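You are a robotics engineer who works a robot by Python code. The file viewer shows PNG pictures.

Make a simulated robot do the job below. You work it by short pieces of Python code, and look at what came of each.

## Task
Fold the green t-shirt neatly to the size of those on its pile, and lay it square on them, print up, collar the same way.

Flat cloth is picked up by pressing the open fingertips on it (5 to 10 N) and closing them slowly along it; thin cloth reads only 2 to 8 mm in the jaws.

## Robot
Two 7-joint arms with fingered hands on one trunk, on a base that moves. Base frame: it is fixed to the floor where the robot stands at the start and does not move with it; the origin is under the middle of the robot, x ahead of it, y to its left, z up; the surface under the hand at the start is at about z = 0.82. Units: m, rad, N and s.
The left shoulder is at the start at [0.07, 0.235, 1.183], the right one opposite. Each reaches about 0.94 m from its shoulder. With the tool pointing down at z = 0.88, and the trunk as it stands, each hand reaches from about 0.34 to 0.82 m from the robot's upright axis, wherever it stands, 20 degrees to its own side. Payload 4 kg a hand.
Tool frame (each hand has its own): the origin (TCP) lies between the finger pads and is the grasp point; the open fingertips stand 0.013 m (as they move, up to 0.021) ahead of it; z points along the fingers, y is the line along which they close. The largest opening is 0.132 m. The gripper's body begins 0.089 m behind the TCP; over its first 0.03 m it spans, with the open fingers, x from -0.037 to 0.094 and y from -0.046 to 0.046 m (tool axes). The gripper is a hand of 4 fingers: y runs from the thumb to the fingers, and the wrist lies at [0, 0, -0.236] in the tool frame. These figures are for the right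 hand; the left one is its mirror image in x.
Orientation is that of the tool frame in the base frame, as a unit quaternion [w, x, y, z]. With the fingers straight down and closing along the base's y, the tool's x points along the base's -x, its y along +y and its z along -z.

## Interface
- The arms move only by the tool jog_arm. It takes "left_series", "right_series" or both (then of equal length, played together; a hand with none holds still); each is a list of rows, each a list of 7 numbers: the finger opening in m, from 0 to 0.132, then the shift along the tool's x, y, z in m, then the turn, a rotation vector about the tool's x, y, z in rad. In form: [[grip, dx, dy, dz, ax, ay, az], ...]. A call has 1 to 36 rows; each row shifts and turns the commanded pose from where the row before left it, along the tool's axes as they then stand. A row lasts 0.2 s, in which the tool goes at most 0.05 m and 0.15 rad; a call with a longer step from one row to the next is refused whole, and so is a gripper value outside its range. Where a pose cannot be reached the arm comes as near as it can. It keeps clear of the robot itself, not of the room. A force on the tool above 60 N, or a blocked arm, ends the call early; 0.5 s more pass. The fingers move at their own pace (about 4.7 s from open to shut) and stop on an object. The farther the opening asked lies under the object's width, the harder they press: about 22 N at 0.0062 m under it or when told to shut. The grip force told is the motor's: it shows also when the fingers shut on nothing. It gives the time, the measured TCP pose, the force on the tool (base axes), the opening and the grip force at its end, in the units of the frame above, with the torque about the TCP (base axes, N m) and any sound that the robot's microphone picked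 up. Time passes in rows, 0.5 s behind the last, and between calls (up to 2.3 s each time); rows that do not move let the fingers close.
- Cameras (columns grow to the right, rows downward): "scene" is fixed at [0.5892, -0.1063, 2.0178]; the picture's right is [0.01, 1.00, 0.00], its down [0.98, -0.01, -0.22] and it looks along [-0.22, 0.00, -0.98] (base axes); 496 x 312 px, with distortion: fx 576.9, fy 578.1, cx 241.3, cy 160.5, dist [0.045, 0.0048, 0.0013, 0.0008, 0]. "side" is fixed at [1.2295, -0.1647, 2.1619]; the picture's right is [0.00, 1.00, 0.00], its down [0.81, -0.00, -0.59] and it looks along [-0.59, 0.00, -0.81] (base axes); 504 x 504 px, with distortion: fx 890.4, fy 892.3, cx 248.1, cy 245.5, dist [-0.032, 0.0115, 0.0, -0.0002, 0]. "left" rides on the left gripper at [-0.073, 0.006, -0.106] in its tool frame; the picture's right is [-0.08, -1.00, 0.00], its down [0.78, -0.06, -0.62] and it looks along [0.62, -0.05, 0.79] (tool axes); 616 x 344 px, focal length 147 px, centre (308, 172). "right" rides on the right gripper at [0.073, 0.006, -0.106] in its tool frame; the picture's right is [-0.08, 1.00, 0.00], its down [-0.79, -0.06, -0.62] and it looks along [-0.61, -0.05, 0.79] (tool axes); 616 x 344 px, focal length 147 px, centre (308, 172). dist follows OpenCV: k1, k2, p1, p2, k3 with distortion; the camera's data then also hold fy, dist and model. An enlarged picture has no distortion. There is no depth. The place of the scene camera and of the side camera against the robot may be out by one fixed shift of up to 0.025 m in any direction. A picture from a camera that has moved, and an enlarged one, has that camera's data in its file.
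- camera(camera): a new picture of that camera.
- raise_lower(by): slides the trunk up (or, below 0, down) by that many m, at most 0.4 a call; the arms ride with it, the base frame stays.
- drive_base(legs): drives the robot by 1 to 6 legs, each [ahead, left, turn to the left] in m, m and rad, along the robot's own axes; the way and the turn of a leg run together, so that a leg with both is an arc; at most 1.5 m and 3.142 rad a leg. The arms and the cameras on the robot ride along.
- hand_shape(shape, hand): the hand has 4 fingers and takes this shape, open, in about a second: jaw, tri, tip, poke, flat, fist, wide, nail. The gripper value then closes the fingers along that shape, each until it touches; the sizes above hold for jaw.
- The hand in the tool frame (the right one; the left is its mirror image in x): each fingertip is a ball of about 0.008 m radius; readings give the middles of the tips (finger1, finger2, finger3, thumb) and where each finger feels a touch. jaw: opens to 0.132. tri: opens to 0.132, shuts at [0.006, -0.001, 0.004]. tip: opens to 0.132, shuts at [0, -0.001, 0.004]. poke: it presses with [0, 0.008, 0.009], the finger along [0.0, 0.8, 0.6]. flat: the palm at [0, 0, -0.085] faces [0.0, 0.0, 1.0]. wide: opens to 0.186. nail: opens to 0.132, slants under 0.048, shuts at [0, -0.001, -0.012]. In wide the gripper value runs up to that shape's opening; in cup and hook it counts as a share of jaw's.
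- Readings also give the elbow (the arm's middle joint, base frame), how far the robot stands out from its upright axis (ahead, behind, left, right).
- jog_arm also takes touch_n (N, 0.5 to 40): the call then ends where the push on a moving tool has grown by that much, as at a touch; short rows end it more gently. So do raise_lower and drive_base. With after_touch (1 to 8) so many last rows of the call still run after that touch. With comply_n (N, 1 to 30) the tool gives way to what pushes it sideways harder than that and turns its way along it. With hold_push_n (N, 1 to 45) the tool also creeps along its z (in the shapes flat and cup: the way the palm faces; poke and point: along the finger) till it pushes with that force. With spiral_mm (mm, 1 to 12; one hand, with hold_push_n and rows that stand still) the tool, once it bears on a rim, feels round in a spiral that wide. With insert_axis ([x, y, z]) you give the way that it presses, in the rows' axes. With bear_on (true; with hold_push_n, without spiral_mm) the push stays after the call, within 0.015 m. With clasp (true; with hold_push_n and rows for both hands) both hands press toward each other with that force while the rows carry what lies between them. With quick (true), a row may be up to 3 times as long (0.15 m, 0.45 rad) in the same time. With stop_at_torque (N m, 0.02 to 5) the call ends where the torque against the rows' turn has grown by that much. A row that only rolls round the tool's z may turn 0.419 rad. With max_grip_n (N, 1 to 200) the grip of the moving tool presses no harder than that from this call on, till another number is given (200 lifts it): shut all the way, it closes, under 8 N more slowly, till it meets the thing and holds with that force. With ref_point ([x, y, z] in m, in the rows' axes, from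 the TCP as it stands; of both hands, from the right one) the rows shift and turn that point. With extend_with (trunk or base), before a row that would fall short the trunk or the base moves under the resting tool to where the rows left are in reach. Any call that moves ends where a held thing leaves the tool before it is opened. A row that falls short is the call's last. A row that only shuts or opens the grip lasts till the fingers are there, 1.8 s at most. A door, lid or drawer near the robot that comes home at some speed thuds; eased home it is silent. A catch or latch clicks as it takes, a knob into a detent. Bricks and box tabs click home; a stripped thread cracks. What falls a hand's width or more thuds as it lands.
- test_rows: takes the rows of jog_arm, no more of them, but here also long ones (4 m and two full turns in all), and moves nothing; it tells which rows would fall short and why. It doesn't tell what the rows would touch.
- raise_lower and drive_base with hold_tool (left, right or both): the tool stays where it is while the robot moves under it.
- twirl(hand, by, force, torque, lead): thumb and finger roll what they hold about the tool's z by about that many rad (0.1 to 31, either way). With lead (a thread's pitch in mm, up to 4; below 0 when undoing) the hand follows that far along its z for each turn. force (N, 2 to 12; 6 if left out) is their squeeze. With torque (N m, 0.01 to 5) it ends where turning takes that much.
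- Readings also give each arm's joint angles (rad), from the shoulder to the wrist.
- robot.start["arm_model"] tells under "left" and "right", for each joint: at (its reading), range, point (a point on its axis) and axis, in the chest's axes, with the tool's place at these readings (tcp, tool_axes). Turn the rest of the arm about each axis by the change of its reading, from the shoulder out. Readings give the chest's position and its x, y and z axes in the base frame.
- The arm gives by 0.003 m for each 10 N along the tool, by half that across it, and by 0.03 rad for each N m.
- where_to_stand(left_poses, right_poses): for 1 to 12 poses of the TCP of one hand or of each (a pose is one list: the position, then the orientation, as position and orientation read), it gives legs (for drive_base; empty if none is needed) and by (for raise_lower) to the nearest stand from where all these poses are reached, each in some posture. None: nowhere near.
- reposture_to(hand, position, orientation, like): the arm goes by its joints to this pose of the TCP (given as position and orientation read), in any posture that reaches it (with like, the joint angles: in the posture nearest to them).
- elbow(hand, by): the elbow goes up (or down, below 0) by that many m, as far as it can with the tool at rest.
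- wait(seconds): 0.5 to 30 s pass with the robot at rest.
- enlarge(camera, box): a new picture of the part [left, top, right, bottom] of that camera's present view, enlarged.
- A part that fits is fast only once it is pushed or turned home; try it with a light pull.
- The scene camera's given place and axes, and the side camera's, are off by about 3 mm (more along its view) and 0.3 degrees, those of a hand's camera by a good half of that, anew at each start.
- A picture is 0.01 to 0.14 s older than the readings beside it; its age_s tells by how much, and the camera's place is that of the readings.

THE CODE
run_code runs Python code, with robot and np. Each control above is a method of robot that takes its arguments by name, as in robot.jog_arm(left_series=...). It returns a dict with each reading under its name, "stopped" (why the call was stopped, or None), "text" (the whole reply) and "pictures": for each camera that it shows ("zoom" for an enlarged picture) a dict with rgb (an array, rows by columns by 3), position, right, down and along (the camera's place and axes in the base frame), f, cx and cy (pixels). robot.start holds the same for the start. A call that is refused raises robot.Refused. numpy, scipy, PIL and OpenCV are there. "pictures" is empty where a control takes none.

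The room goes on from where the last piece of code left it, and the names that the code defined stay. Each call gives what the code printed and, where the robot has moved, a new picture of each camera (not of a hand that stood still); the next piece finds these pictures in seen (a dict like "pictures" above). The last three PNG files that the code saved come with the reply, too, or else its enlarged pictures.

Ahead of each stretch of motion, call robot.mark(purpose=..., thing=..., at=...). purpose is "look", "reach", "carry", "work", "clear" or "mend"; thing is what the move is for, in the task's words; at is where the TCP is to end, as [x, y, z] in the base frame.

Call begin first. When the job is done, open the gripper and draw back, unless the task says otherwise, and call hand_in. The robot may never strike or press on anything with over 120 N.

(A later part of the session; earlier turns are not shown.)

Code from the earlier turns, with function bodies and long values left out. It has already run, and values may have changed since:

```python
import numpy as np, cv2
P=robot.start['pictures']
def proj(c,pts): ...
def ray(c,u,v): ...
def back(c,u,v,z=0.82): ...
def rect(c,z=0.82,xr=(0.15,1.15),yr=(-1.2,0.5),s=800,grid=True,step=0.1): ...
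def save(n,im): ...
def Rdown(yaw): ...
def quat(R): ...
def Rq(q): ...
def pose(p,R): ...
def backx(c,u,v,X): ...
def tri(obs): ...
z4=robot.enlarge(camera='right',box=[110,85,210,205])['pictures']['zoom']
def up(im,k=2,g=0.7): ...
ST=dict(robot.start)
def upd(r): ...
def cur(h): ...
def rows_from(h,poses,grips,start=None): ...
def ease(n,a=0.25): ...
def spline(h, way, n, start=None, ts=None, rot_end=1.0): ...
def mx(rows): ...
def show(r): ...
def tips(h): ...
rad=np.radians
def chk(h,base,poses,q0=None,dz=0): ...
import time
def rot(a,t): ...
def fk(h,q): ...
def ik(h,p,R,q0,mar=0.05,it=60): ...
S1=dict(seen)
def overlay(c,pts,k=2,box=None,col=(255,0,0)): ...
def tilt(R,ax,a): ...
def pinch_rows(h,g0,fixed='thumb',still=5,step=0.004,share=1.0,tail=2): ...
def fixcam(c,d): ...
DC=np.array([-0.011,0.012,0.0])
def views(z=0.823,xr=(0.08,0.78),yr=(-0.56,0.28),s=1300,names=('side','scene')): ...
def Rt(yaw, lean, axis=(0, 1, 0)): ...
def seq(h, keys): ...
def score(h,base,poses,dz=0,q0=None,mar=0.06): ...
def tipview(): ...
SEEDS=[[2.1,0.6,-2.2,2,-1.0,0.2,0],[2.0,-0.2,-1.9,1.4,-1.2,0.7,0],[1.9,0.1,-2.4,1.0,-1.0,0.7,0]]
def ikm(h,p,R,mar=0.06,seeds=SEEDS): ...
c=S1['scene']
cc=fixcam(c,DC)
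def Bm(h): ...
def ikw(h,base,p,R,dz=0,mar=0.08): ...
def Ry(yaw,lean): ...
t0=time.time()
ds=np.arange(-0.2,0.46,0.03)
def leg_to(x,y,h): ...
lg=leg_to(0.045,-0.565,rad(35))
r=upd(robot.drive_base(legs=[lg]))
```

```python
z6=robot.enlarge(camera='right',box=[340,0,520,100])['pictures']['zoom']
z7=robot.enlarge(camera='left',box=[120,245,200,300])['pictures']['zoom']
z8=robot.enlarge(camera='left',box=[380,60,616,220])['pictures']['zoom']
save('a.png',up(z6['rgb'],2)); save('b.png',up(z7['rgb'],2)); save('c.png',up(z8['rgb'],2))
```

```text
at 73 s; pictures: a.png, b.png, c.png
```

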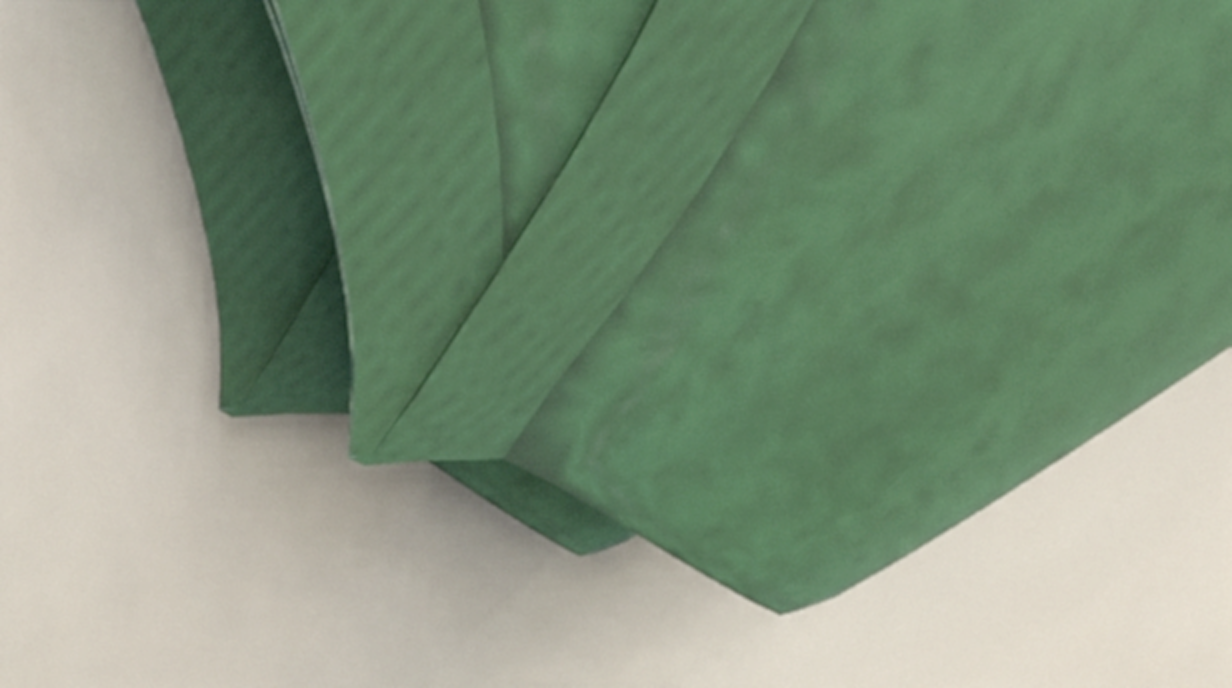

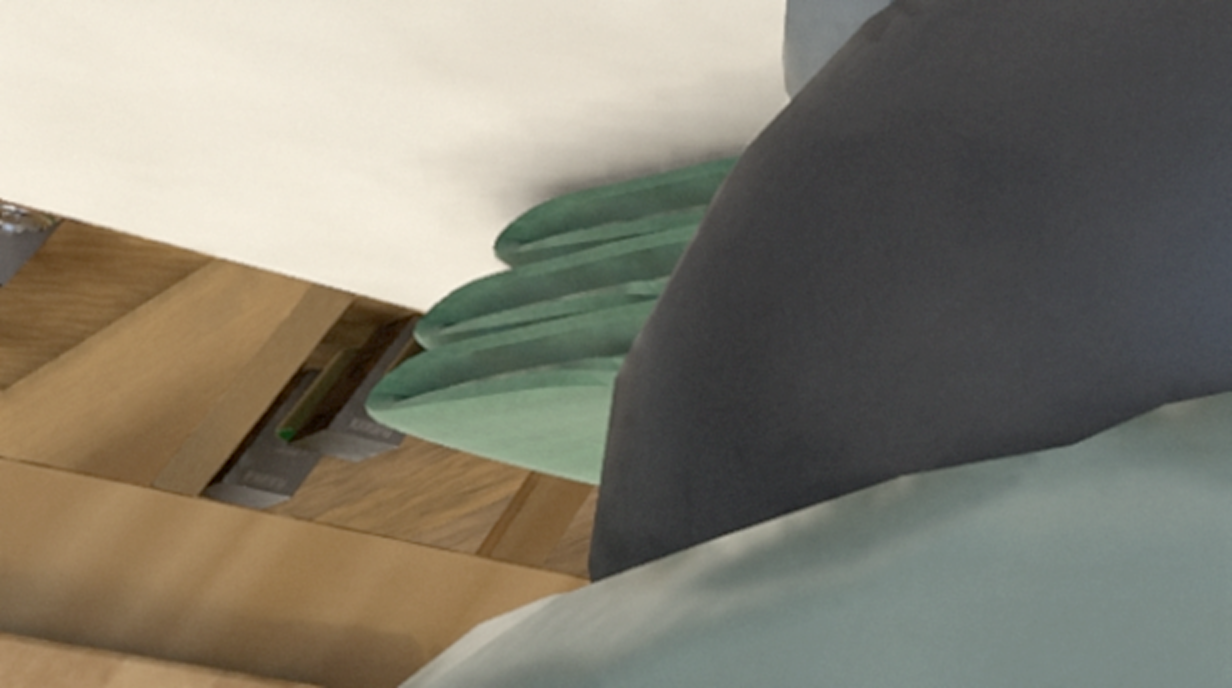

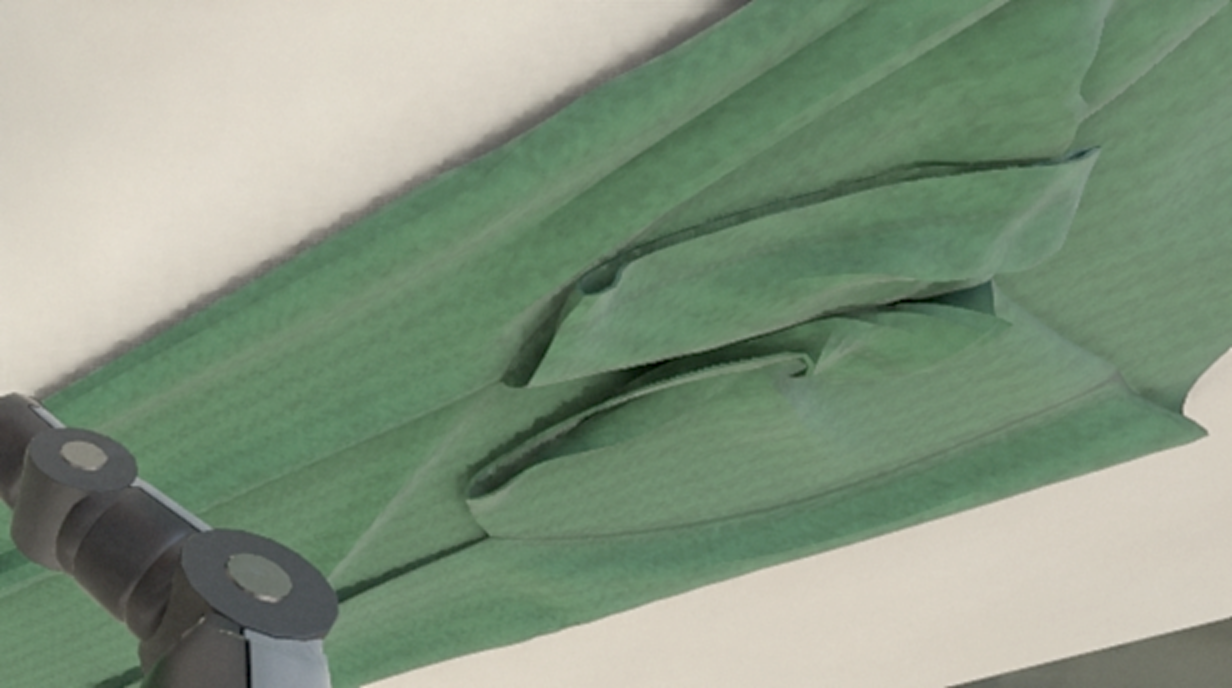

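```python
for n,a,b in (('top corner',(425,116),(783,612)),('top tip',(646,289),(355,462)),('top seam',(582,252),(508,458)),('bot corner',(538,110),(582,553)),('bot tip',(722,275),(224,414))):
    p=tri([(z4,a[0]/2,a[1]/2),(z6,b[0]/2,b[1]/2)]); print(n,np.round(p,3))
for z in (0.86,0.87,0.88,0.89): print('fold near corner top',z,np.round(back(z7,366/2,406/2,z),3),'edge pt',np.round(back(z7,600/2,482/2,z),3))
for z in (0.83,0.84): print('bot',z,np.round(back(z7,495/2,248/2,z),3))
print('table end',back(z7,0,100,0.82),back(z7,210,157,0.82))
print('near edge dir',back(z6,616,174,0.865),back(z6,420,298,0.865))
for z in (0.86,0.865,0.87,0.88):
    print(z,'far fold corner',np.round(back(dict(position=P['right']['position'],right=P['right']['right'],down=P['right']['down'],along=P['right']['along'],f=147.2,cx=308,cy=172),*proj(P['right'],np.array([[0.632,-1.165,0.86]]))[0],z),3))
```

```text
top corner [ 0.432 -0.739  0.878]
top tip [ 0.504 -0.718  0.869]
top seam [ 0.486 -0.729  0.872]
bot corner [ 0.441 -0.738  0.838]
bot tip [ 0.514 -0.718  0.833]
fold near corner top 0.86 [ 0.37  -1.124  0.86 ] edge pt [ 0.446 -1.146  0.86 ]
fold near corner top 0.87 [ 0.362 -1.077  0.87 ] edge pt [ 0.433 -1.098  0.87 ]
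fold near corner top 0.88 [ 0.353 -1.03   0.88 ] edge pt [ 0.421 -1.05   0.88 ]
fold near corner top 0.89 [ 0.345 -0.983  0.89 ] edge pt [ 0.409 -1.002  0.89 ]
bot 0.83 [ 0.362 -1.068  0.83 ]
bot 0.84 [ 0.355 -1.03   0.84 ]
table end [ 0.26316517 -1.18992165  0.82      ] [ 0.37829233 -1.19132381  0.82      ]
near edge dir [ 0.40454667 -0.79264325  0.865     ] [ 0.41962127 -0.74668066  0.865     ]
0.86 far fold corner [ 0.632 -1.165  0.86 ]
0.865 far fold corner [ 0.628 -1.153  0.865]
0.87 far fold corner [ 0.625 -1.142  0.87 ]
0.88 far fold corner [ 0.617 -1.118  0.88 ]
at 73 s; pictures: none, as the robot has not moved
```

```python
n=22; ts=np.array([0,0.68,1])
pl=spline('left',[([0.362,-0.445,0.91],Rdown(rad(128))),([0.375,-0.4635,0.856],Rdown(rad(96)))],n,ts=ts)
pr=spline('right',[([0.607,-0.485,0.91],Rdown(rad(124))),([0.604,-0.472,0.856],Rdown(rad(96)))],n,ts=ts)
g=[0.02]*n
Lr=rows_from('left',pl,g); Rr=rows_from('right',pr,g); print(mx(Lr),mx(Rr))
t=robot.test_rows(left_series=Lr,right_series=Rr)['text']; print(t)
if t.startswith('every row'):
    r=upd(robot.jog_arm(left_series=Lr,right_series=Rr)); show(r); print(tips('left'),tips('right')); tipview()
```

```text
(np.float64(0.0262), np.float64(0.158)) (np.float64(0.0175), np.float64(0.142))
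every row is in reach
left fingertips at the last pose, as now bent (base frame): [[0.396, -0.441, 0.851], [0.373, -0.444, 0.85], [0.35, -0.446, 0.851], [0.377, -0.485, 0.852]]
right fingertips at the last pose, as now bent (base frame): [[0.58, -0.454, 0.851], [0.603, -0.452, 0.851], [0.625, -0.45, 0.851], [0.607, -0.493, 0.852]]
Traceback (most recent call last):
  File "code41", line 9, in <module>
    r=upd(robot.jog_arm(left_series=Lr,right_series=Rr)); show(r); print(tips('left'),tips('right')); tipview()
          ~~~~~~~~~~~~~^^^^^^^^^^^^^^^^^^^^^^^^^^^^^^^^
Refused: row 6 steps farther than a row can; nothing moved
at 73 s; pictures: scene, side
```

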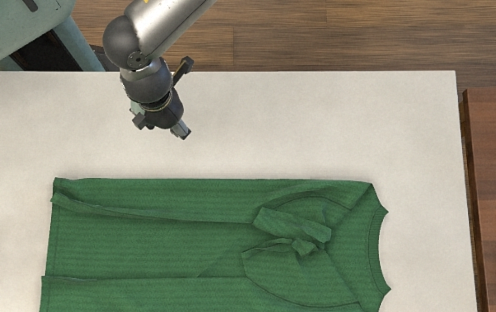

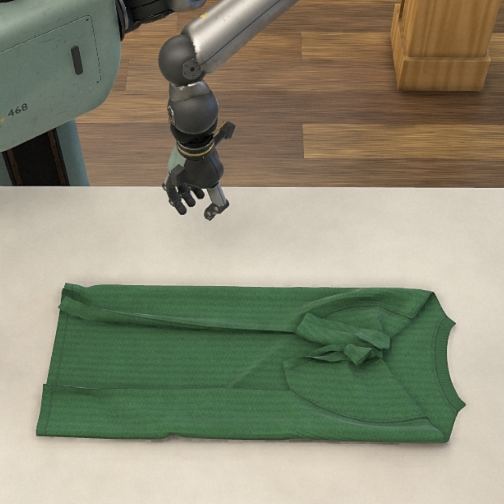

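```python
n=24; g=[0.02]*n
pl=spline('left',[([0.362,-0.445,0.91],Rdown(rad(128))),([0.375,-0.4635,0.858],Rdown(rad(96)))],n,ts=ts)
pr=spline('right',[([0.607,-0.485,0.91],Rdown(rad(124))),([0.604,-0.472,0.858],Rdown(rad(96)))],n,ts=ts)
Lr=rows_from('left',pl,g); Rr=rows_from('right',pr,g); print(mx(Lr),mx(Rr))
r=upd(robot.jog_arm(left_series=Lr,right_series=Rr)); show(r); print(tips('left'),tips('right')); tipview()
```

```text
(np.float64(0.0234), np.float64(0.145)) (np.float64(0.0156), np.float64(0.13))
t 77.9 stopped None
left [0.375, -0.4636, 0.8578] yaw 96.2 z [-0.006  0.004 -1.   ] F [0.1, 0.2, 0.0] w 0.0199 g 0.1 q [2.072, -0.215, -2.0, 1.955, -0.901, 0.269, -1.484]
right [0.6034, -0.4719, 0.8586] yaw 96.0 z [ 0.002  0.006 -1.   ] F [0.0, 0.1, 0.0] w 0.0212 g 0.1 q [1.887, 0.738, -2.046, 1.854, -1.255, 0.147, 1.581]
base [0.0402, -0.5669, 0.604] chest [0.0469, -0.566, 1.1825]
[[ 0.39636825 -0.44386035  0.85283971]
 [ 0.37305174 -0.44588625  0.85307695]
 [ 0.35049395 -0.44843207  0.85300756]
 [ 0.37675343 -0.48370986  0.85351524]] [[ 0.57882294 -0.4559302   0.85265579]
 [ 0.60154974 -0.4540672   0.85380545]
 [ 0.62464609 -0.45185393  0.85325784]
 [ 0.60566998 -0.49165367  0.85558339]]
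at 78 s; pictures: scene, right, left, side, a.png
```

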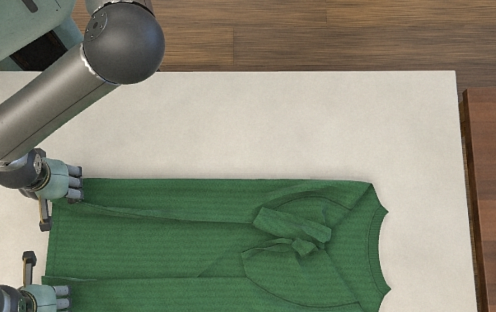

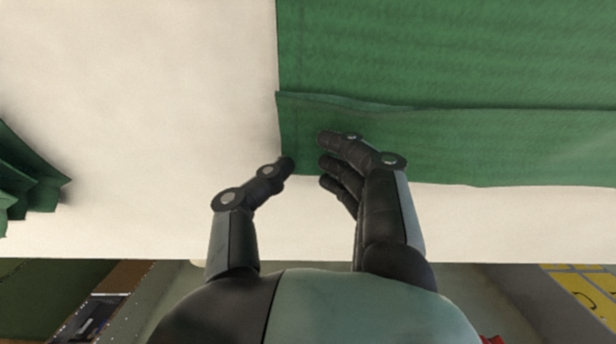

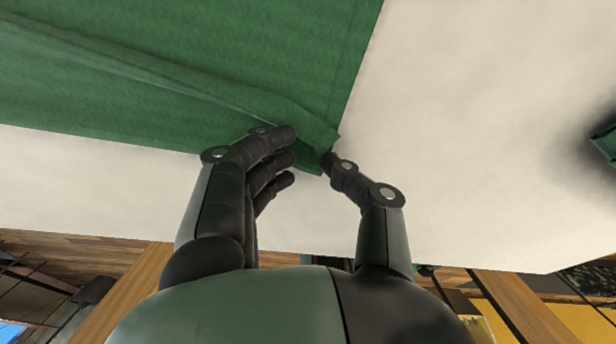

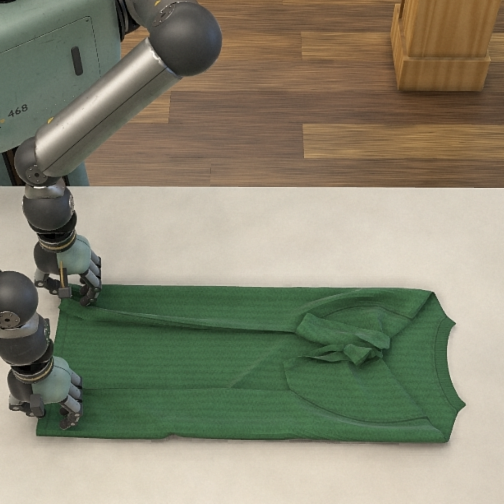

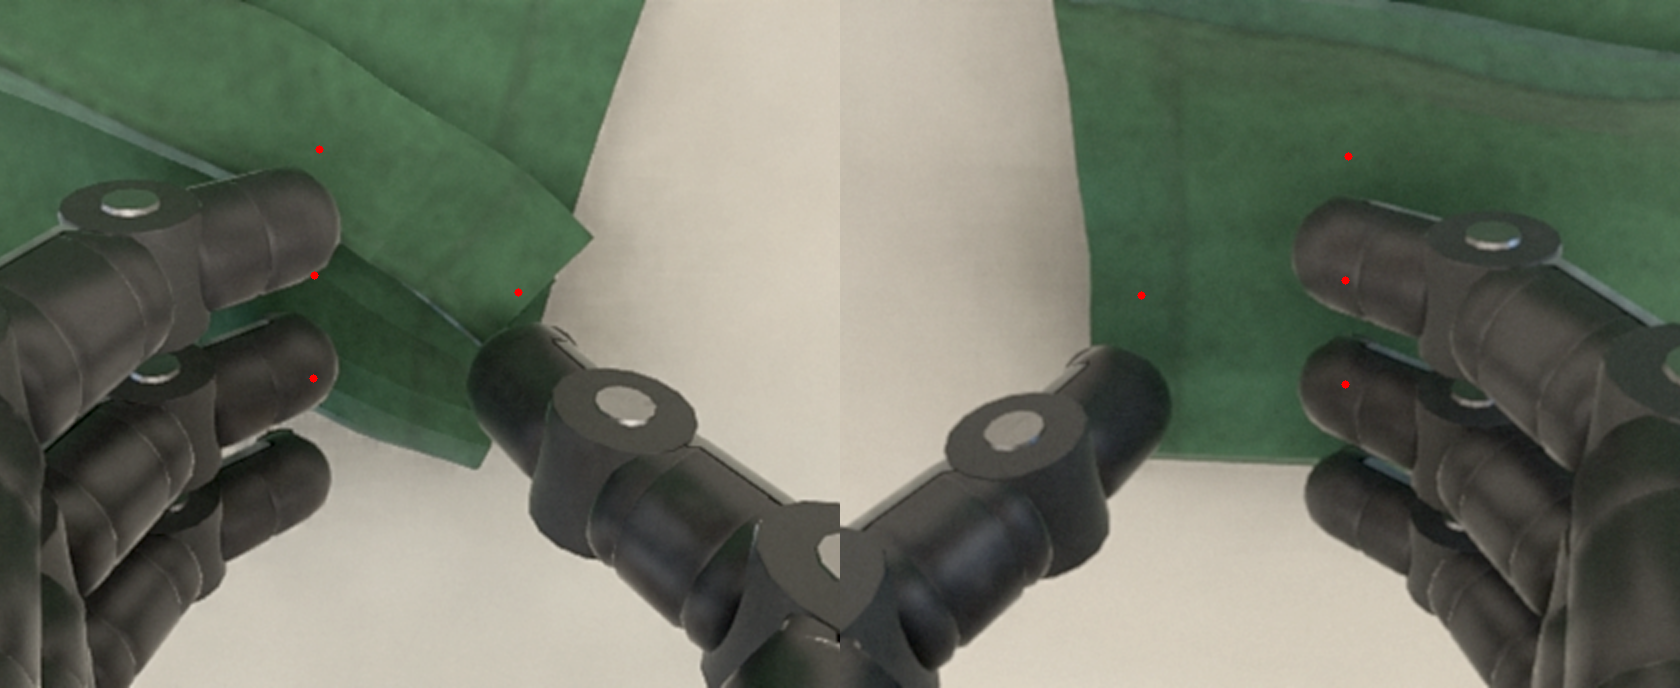

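```python
ser={}
for h,sh,z in (('left',-0.002,0.842),('right',-0.005,0.845)):
    p,R=cur(h); y=R[:,1].copy(); y[2]=0; p1=p+y*sh; p1[2]=z; R1=tilt(R,0,-0.08)
    ser[h+'_series']=seq(h,[(p1,R1,0.02,4),(p1,R1,0.02,5),(p1,R1,0.0,5),(p1,R1,0.0,2)])
robot.mark(purpose='reach',thing='green t-shirt, pinch both hem corners',at=[0.604,-0.477,0.841])
r=upd(robot.jog_arm(hold_push_n=6,**ser)); show(r); print(r['left_fingertips'],r['right_fingertips'])
tipview(); views(names=('side',),xr=(0.25,0.75),s=1400)
```

```text
t 82.8 stopped None
left [0.3754, -0.4656, 0.8347] yaw 96.2 z [-0.005  0.084 -0.996] F [-0.2, 0.0, 6.0] w 0.0032 g 22.1 q [2.051, -0.318, -2.035, 1.899, -0.937, 0.25, -1.457]
right [0.6044, -0.4768, 0.8402] yaw 96.1 z [-0.002  0.084 -0.996] F [-0.7, -0.3, 6.1] w 0.0021 g 22.3 q [1.843, 0.822, -2.042, 1.887, -1.175, 0.087, 1.541]
base [0.0402, -0.5669, 0.604] chest [0.046, -0.5669, 1.1828]
[[-0.023, 0.0021, 0.0021], [0.0002, 0.0113, 0.0049], [0.0229, 0.0015, 0.0014], [-0.0003, -0.0053, 0.0007]] [[0.0232, 0.0009, 0.0004], [0.0003, 0.011, 0.004], [-0.0224, 0.0024, 0.0023], [-0.0002, 0.0001, -0.0016]]
at 83 s; pictures: scene, right, left, side, a.png, v_side.png
```

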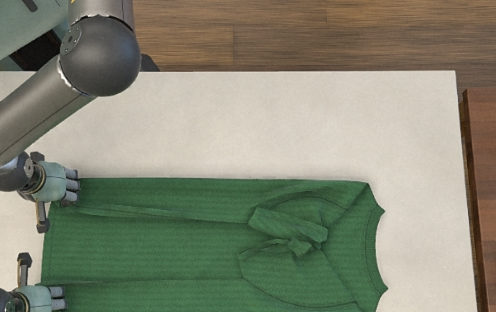

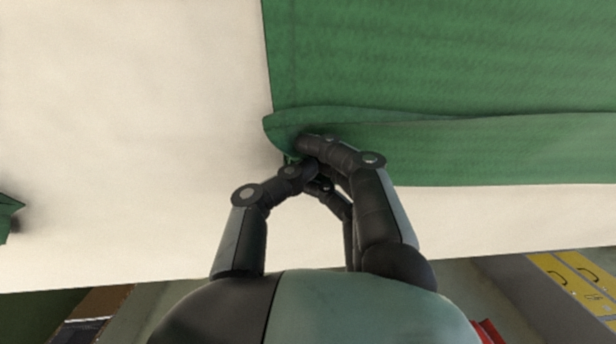

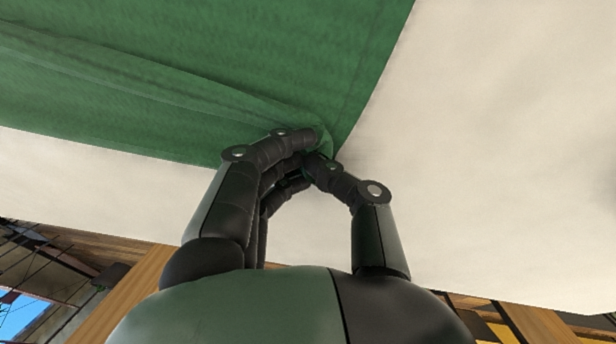

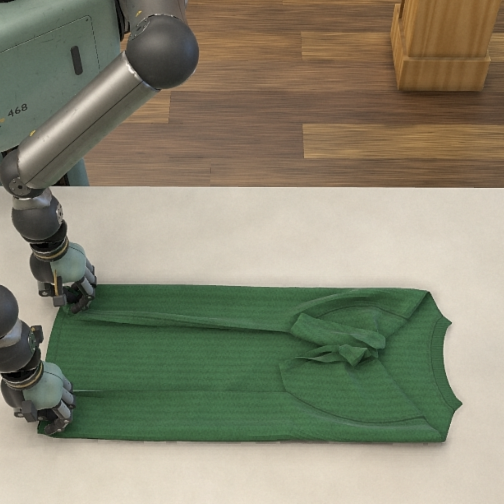

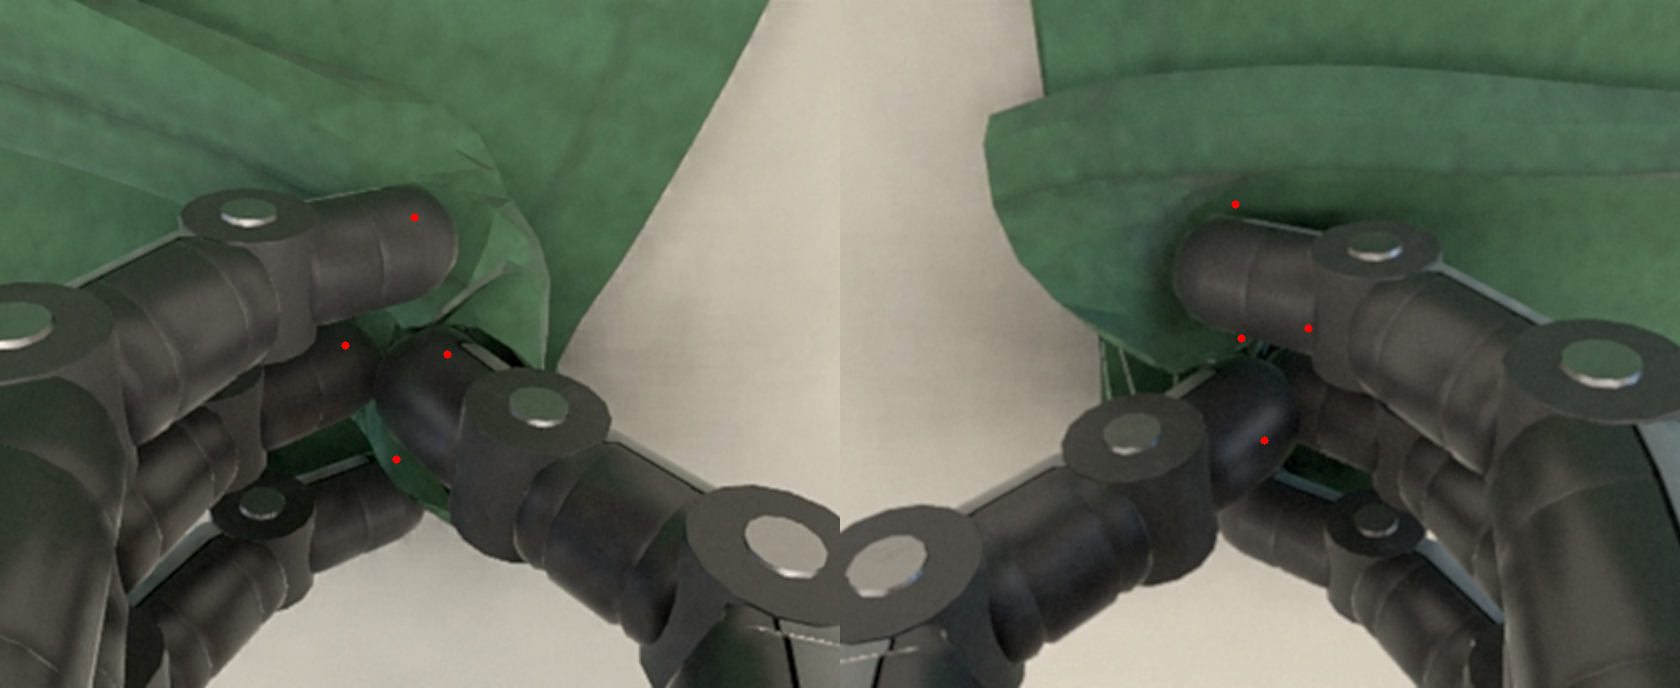

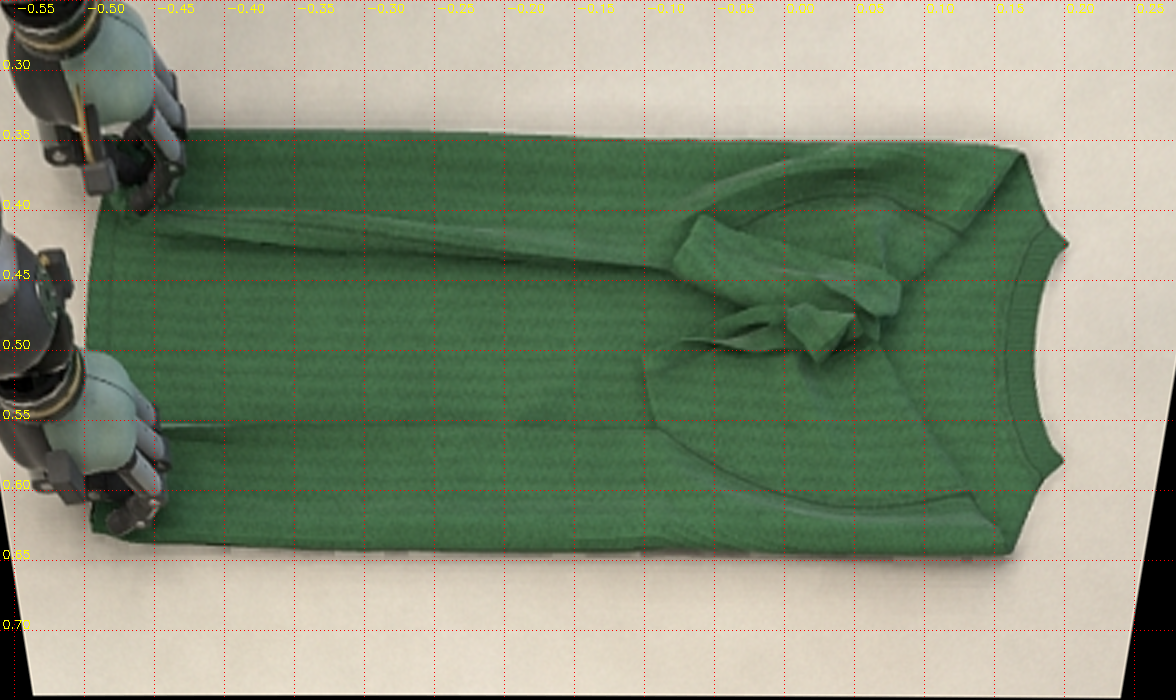

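```python
n=8
pl=spline('left',[([0.376,-0.452,0.868],Ry(rad(96),rad(-3))),([0.377,-0.425,0.915],Ry(rad(96),rad(0)))],n)
pr=spline('right',[([0.605,-0.463,0.872],Ry(rad(96),rad(-3))),([0.606,-0.436,0.919],Ry(rad(96),rad(0)))],n)
robot.mark(purpose='work',thing='green t-shirt, fold the hem up to the shoulders',at=[0.612,0.145,0.855])
r=upd(robot.jog_arm(left_series=rows_from('left',pl,[0]*n),right_series=rows_from('right',pr,[0]*n))); show(r)
zs=robot.enlarge(camera='side',box=[0,260,200,460])['pictures']['zoom']
zr=robot.enlarge(camera='right',box=[200,40,420,230])['pictures']['zoom']
zl=robot.enlarge(camera='left',box=[200,40,420,230])['pictures']['zoom']
save('a.png',up(zs['rgb'],2)); save('b.png',np.vstack([up(zl['rgb'],1.6),up(zr['rgb'],1.6)]))
```

```text
t 84.7 stopped stopped in row 5 (right hand): the held thing left the tool; the commanded pose is now the measured one
left [0.3762, -0.4423, 0.882] yaw 95.7 z [-0.008  0.036 -0.999] F [0.2, -0.1, -0.5] w 0.0 g 22.2 q [2.072, -0.157, -1.943, 1.965, -1.009, 0.295, -1.538]
right [0.6054, -0.4532, 0.886] yaw 96.0 z [-0.008  0.032 -0.999] F [0.0, -0.1, -0.2] w 0.0 g 22.6 q [1.908, 0.724, -1.997, 1.826, -1.283, 0.194, 1.576]
base [0.0402, -0.5669, 0.604] chest [0.0464, -0.565, 1.1839]
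at 85 s; pictures: scene, right, left, side, a.png, b.png
```

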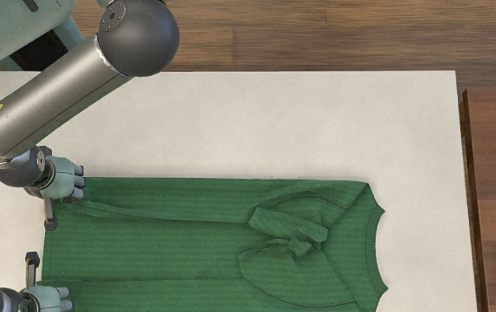

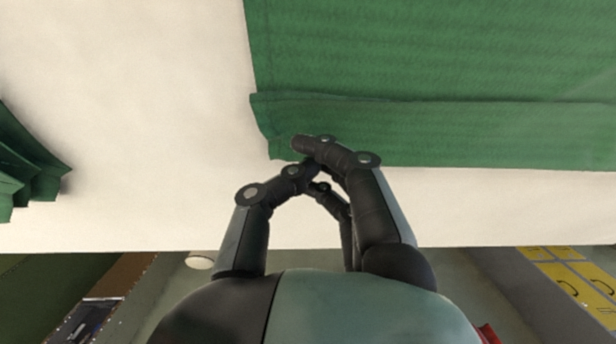

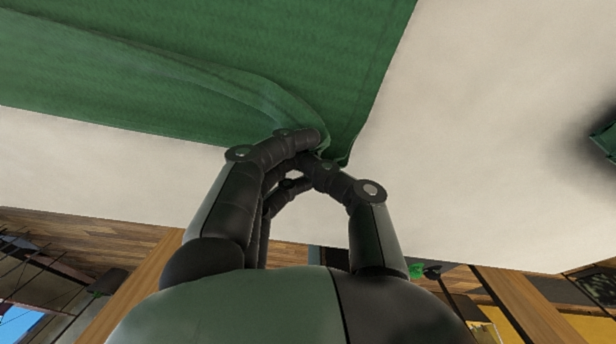

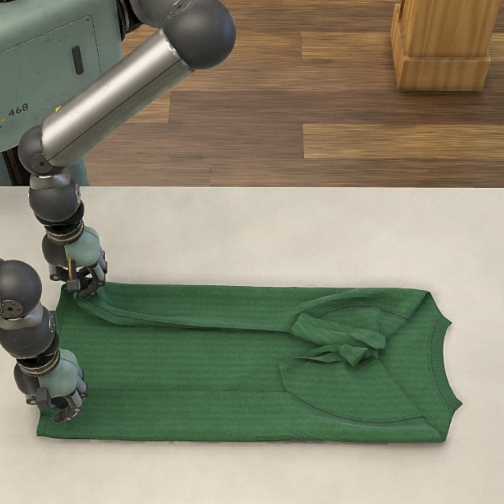

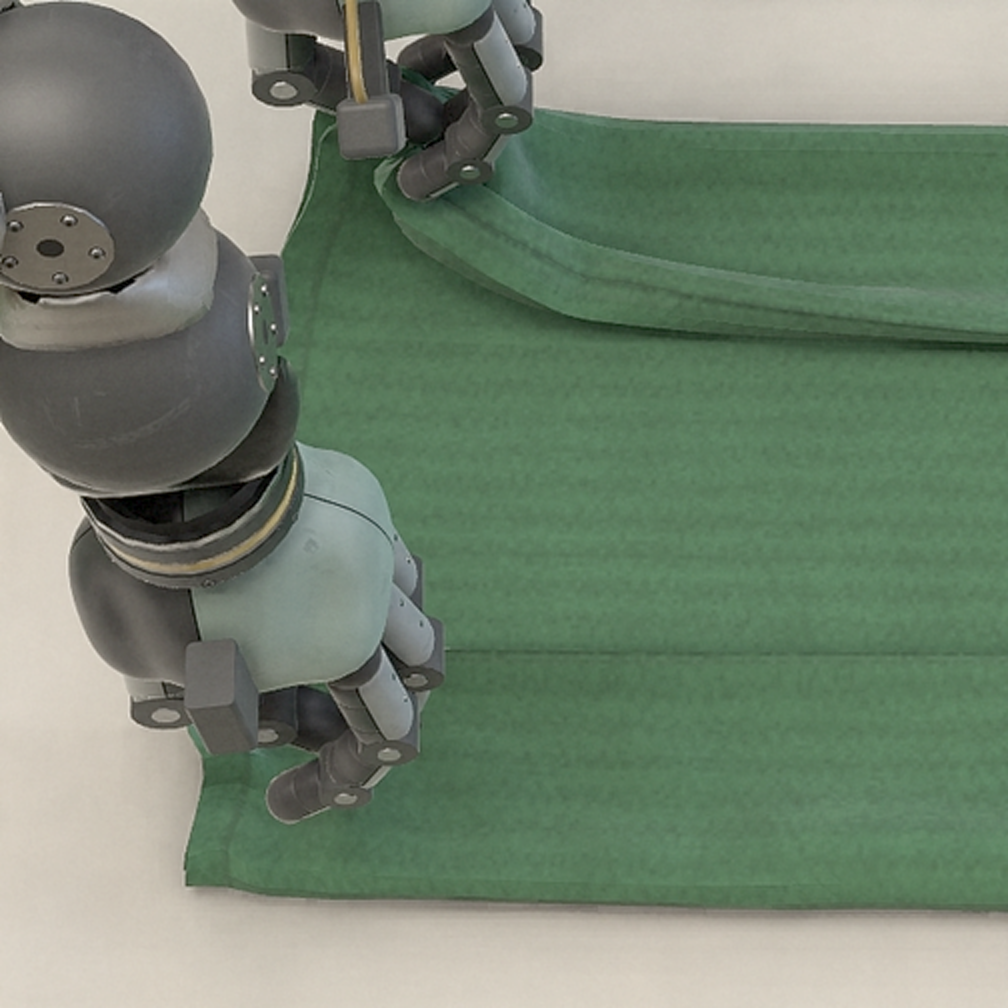

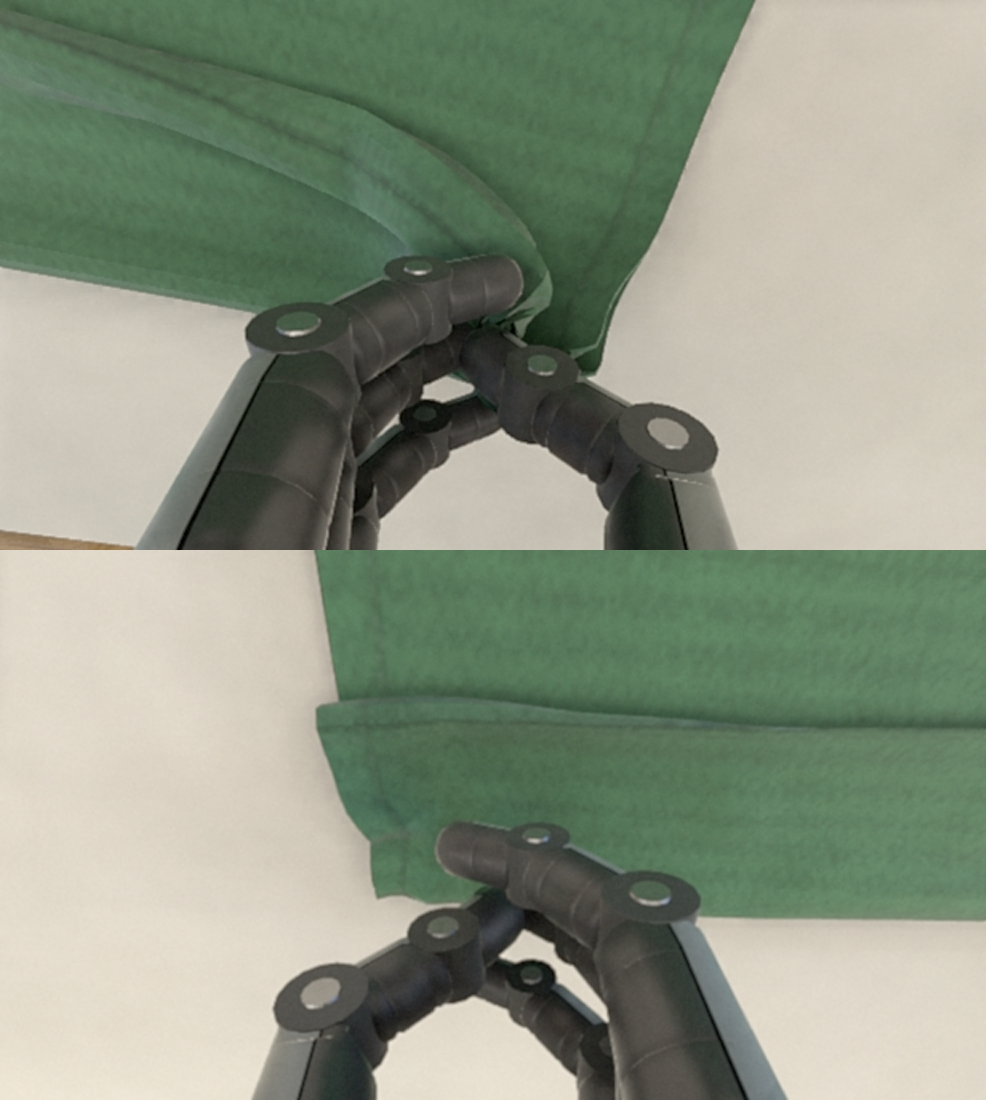

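```python
R96=tilt(Rdown(rad(96)),0,-0.07)
Lr=seq('left',[([0.376,-0.468,0.852],R96,0,5),([0.375,-0.468,0.853],R96,0.012,2),([0.371,-0.447,0.862],R96,0.05,7)])
Rr=seq('right',[([0.607,-0.452,0.885],R96,0.0,1),([0.608,-0.452,0.866],R96,0.05,9),([0.608,-0.452,0.866],R96,0.05,4)])
robot.mark(purpose='mend',thing='green t-shirt, hem corners after the slipped pinch',at=[0.608,-0.452,0.842])
r=upd(robot.jog_arm(left_series=Lr,right_series=Rr)); show(r); print(tips('left'),tips('right')); tipview()
```

```text
t 88.1 stopped None
left [0.3714, -0.4473, 0.8622] yaw 96.2 z [-0.008  0.066 -0.998] F [-0.1, 0.0, -0.3] w 0.0462 g 0.0 q [2.042, -0.206, -1.963, 1.957, -1.019, 0.255, -1.503]
right [0.6081, -0.4532, 0.866] yaw 96.1 z [-0.01   0.072 -0.997] F [-0.2, -0.4, 0.0] w 0.0491 g 0.0 q [1.864, 0.756, -1.998, 1.829, -1.229, 0.148, 1.557]
base [0.0402, -0.5669, 0.604] chest [0.0471, -0.566, 1.184]
[[ 0.39077383 -0.41265996  0.85952192]
 [ 0.36832205 -0.41525127  0.8588199 ]
 [ 0.34484979 -0.41863598  0.85777276]
 [ 0.3748234  -0.47978314  0.85753137]] [[ 0.58192255 -0.42281213  0.86181933]
 [ 0.60536793 -0.42104419  0.86211674]
 [ 0.62756411 -0.41792662  0.862824  ]
 [ 0.61223808 -0.48744578  0.85909182]]
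at 88 s; pictures: scene, right, left, side, a.png
```

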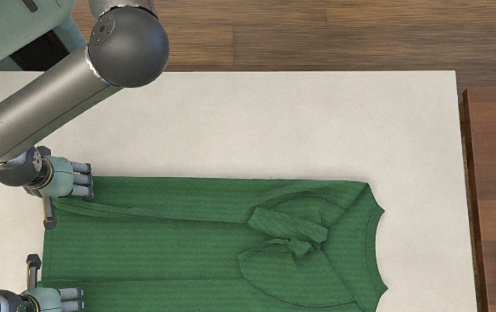

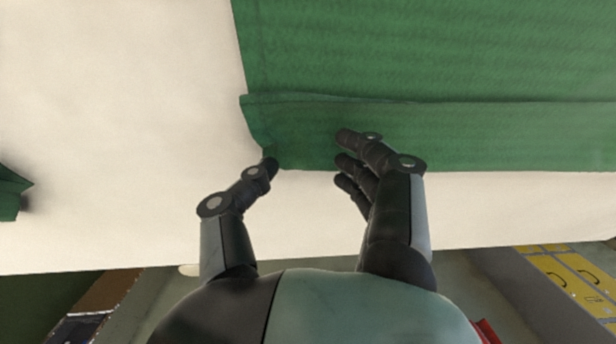

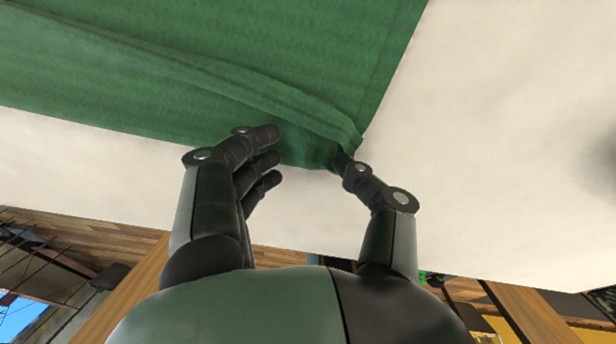

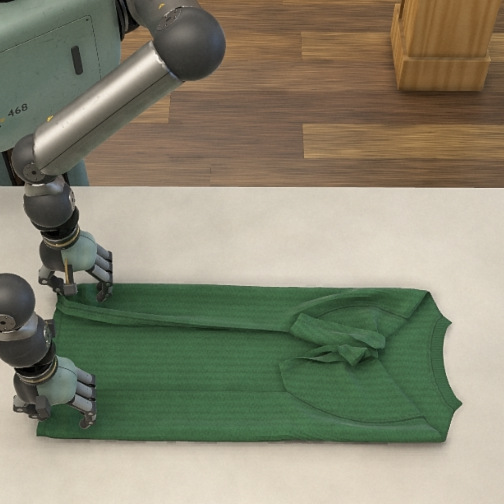

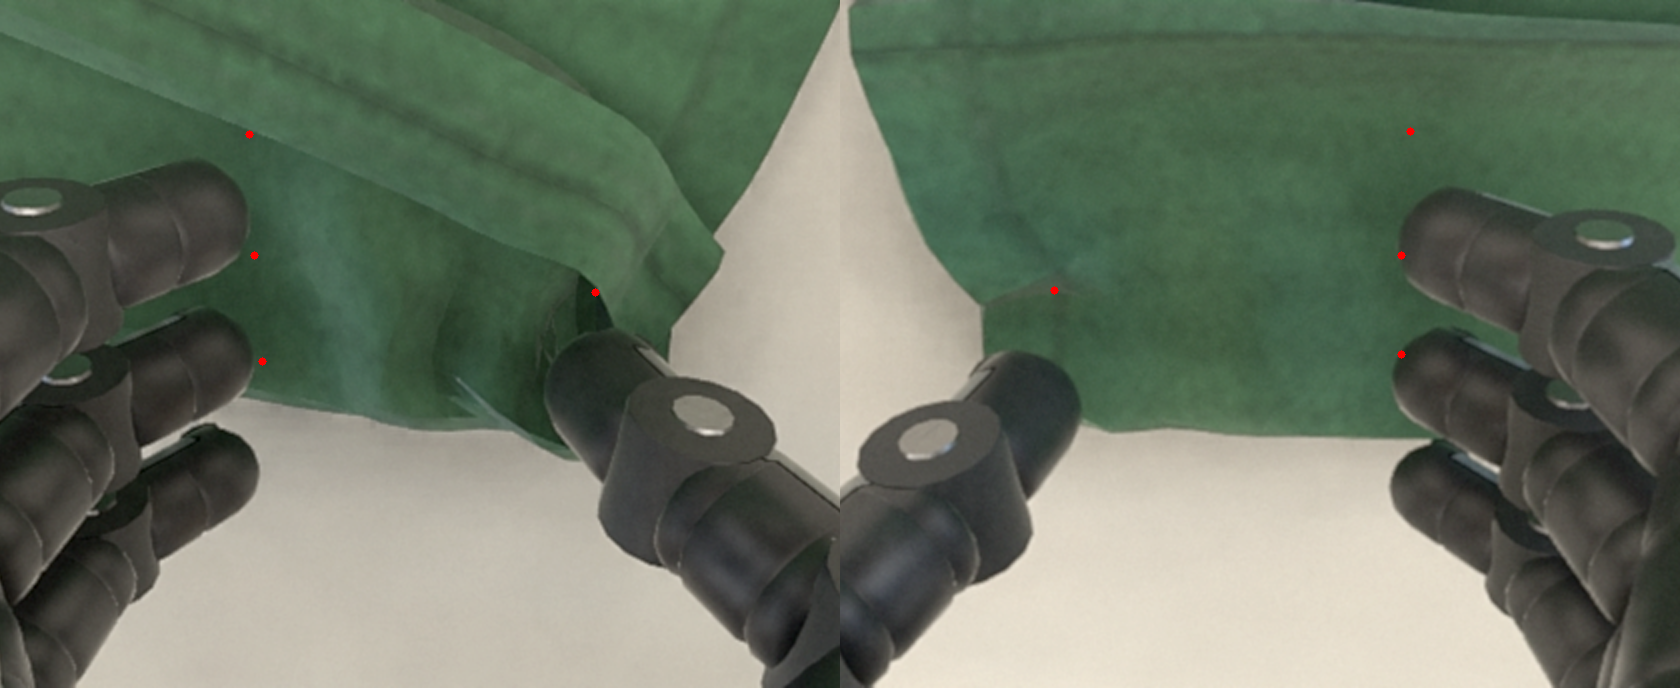

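```python
ser={}
for h,xy,z in (('left',[0.369,-0.448],0.842),('right',[0.608,-0.454],0.845)):
    p1=np.r_[xy,z]; R1=tilt(Rdown(rad(96)),0,-0.08)
    ser[h+'_series']=seq(h,[(p1,R1,0.05,4),(p1,R1,0.05,5),(p1,R1,0.0,13),(p1,R1,0.0,2)])
robot.mark(purpose='reach',thing='green t-shirt, pinch both hem corners',at=[0.608,-0.454,0.841])
r=upd(robot.jog_arm(hold_push_n=8,**ser)); show(r); print(r['left_fingertips'],r['right_fingertips'])
tipview(); views(names=('side',),xr=(0.25,0.75),s=1400)
```

```text
t 97.1 stopped None
left [0.369, -0.4475, 0.834] yaw 96.0 z [-0.005  0.088 -0.996] F [1.3, 0.7, 7.5] w 0.0099 g 21.8 q [1.991, -0.253, -2.014, 1.932, -1.012, 0.201, -1.501]
right [0.6083, -0.4519, 0.8405] yaw 96.1 z [-0.     0.084 -0.996] F [-0.8, 0.3, 8.2] w 0.0115 g 22.1 q [1.806, 0.757, -2.002, 1.819, -1.187, 0.093, 1.543]
base [0.0403, -0.5669, 0.604] chest [0.0458, -0.5664, 1.1842]
[[-0.0234, 0.009, 0.0031], [0.0, 0.0155, 0.0047], [0.0233, 0.0064, 0.0029], [0.0001, -0.0075, 0.0015]] [[0.0229, 0.0085, 0.0035], [-0.0002, 0.0136, 0.0044], [-0.0227, 0.0088, 0.0029], [0.0002, -0.0071, 0.0001]]
at 98 s; pictures: scene, right, left, side, a.png, v_side.png
```

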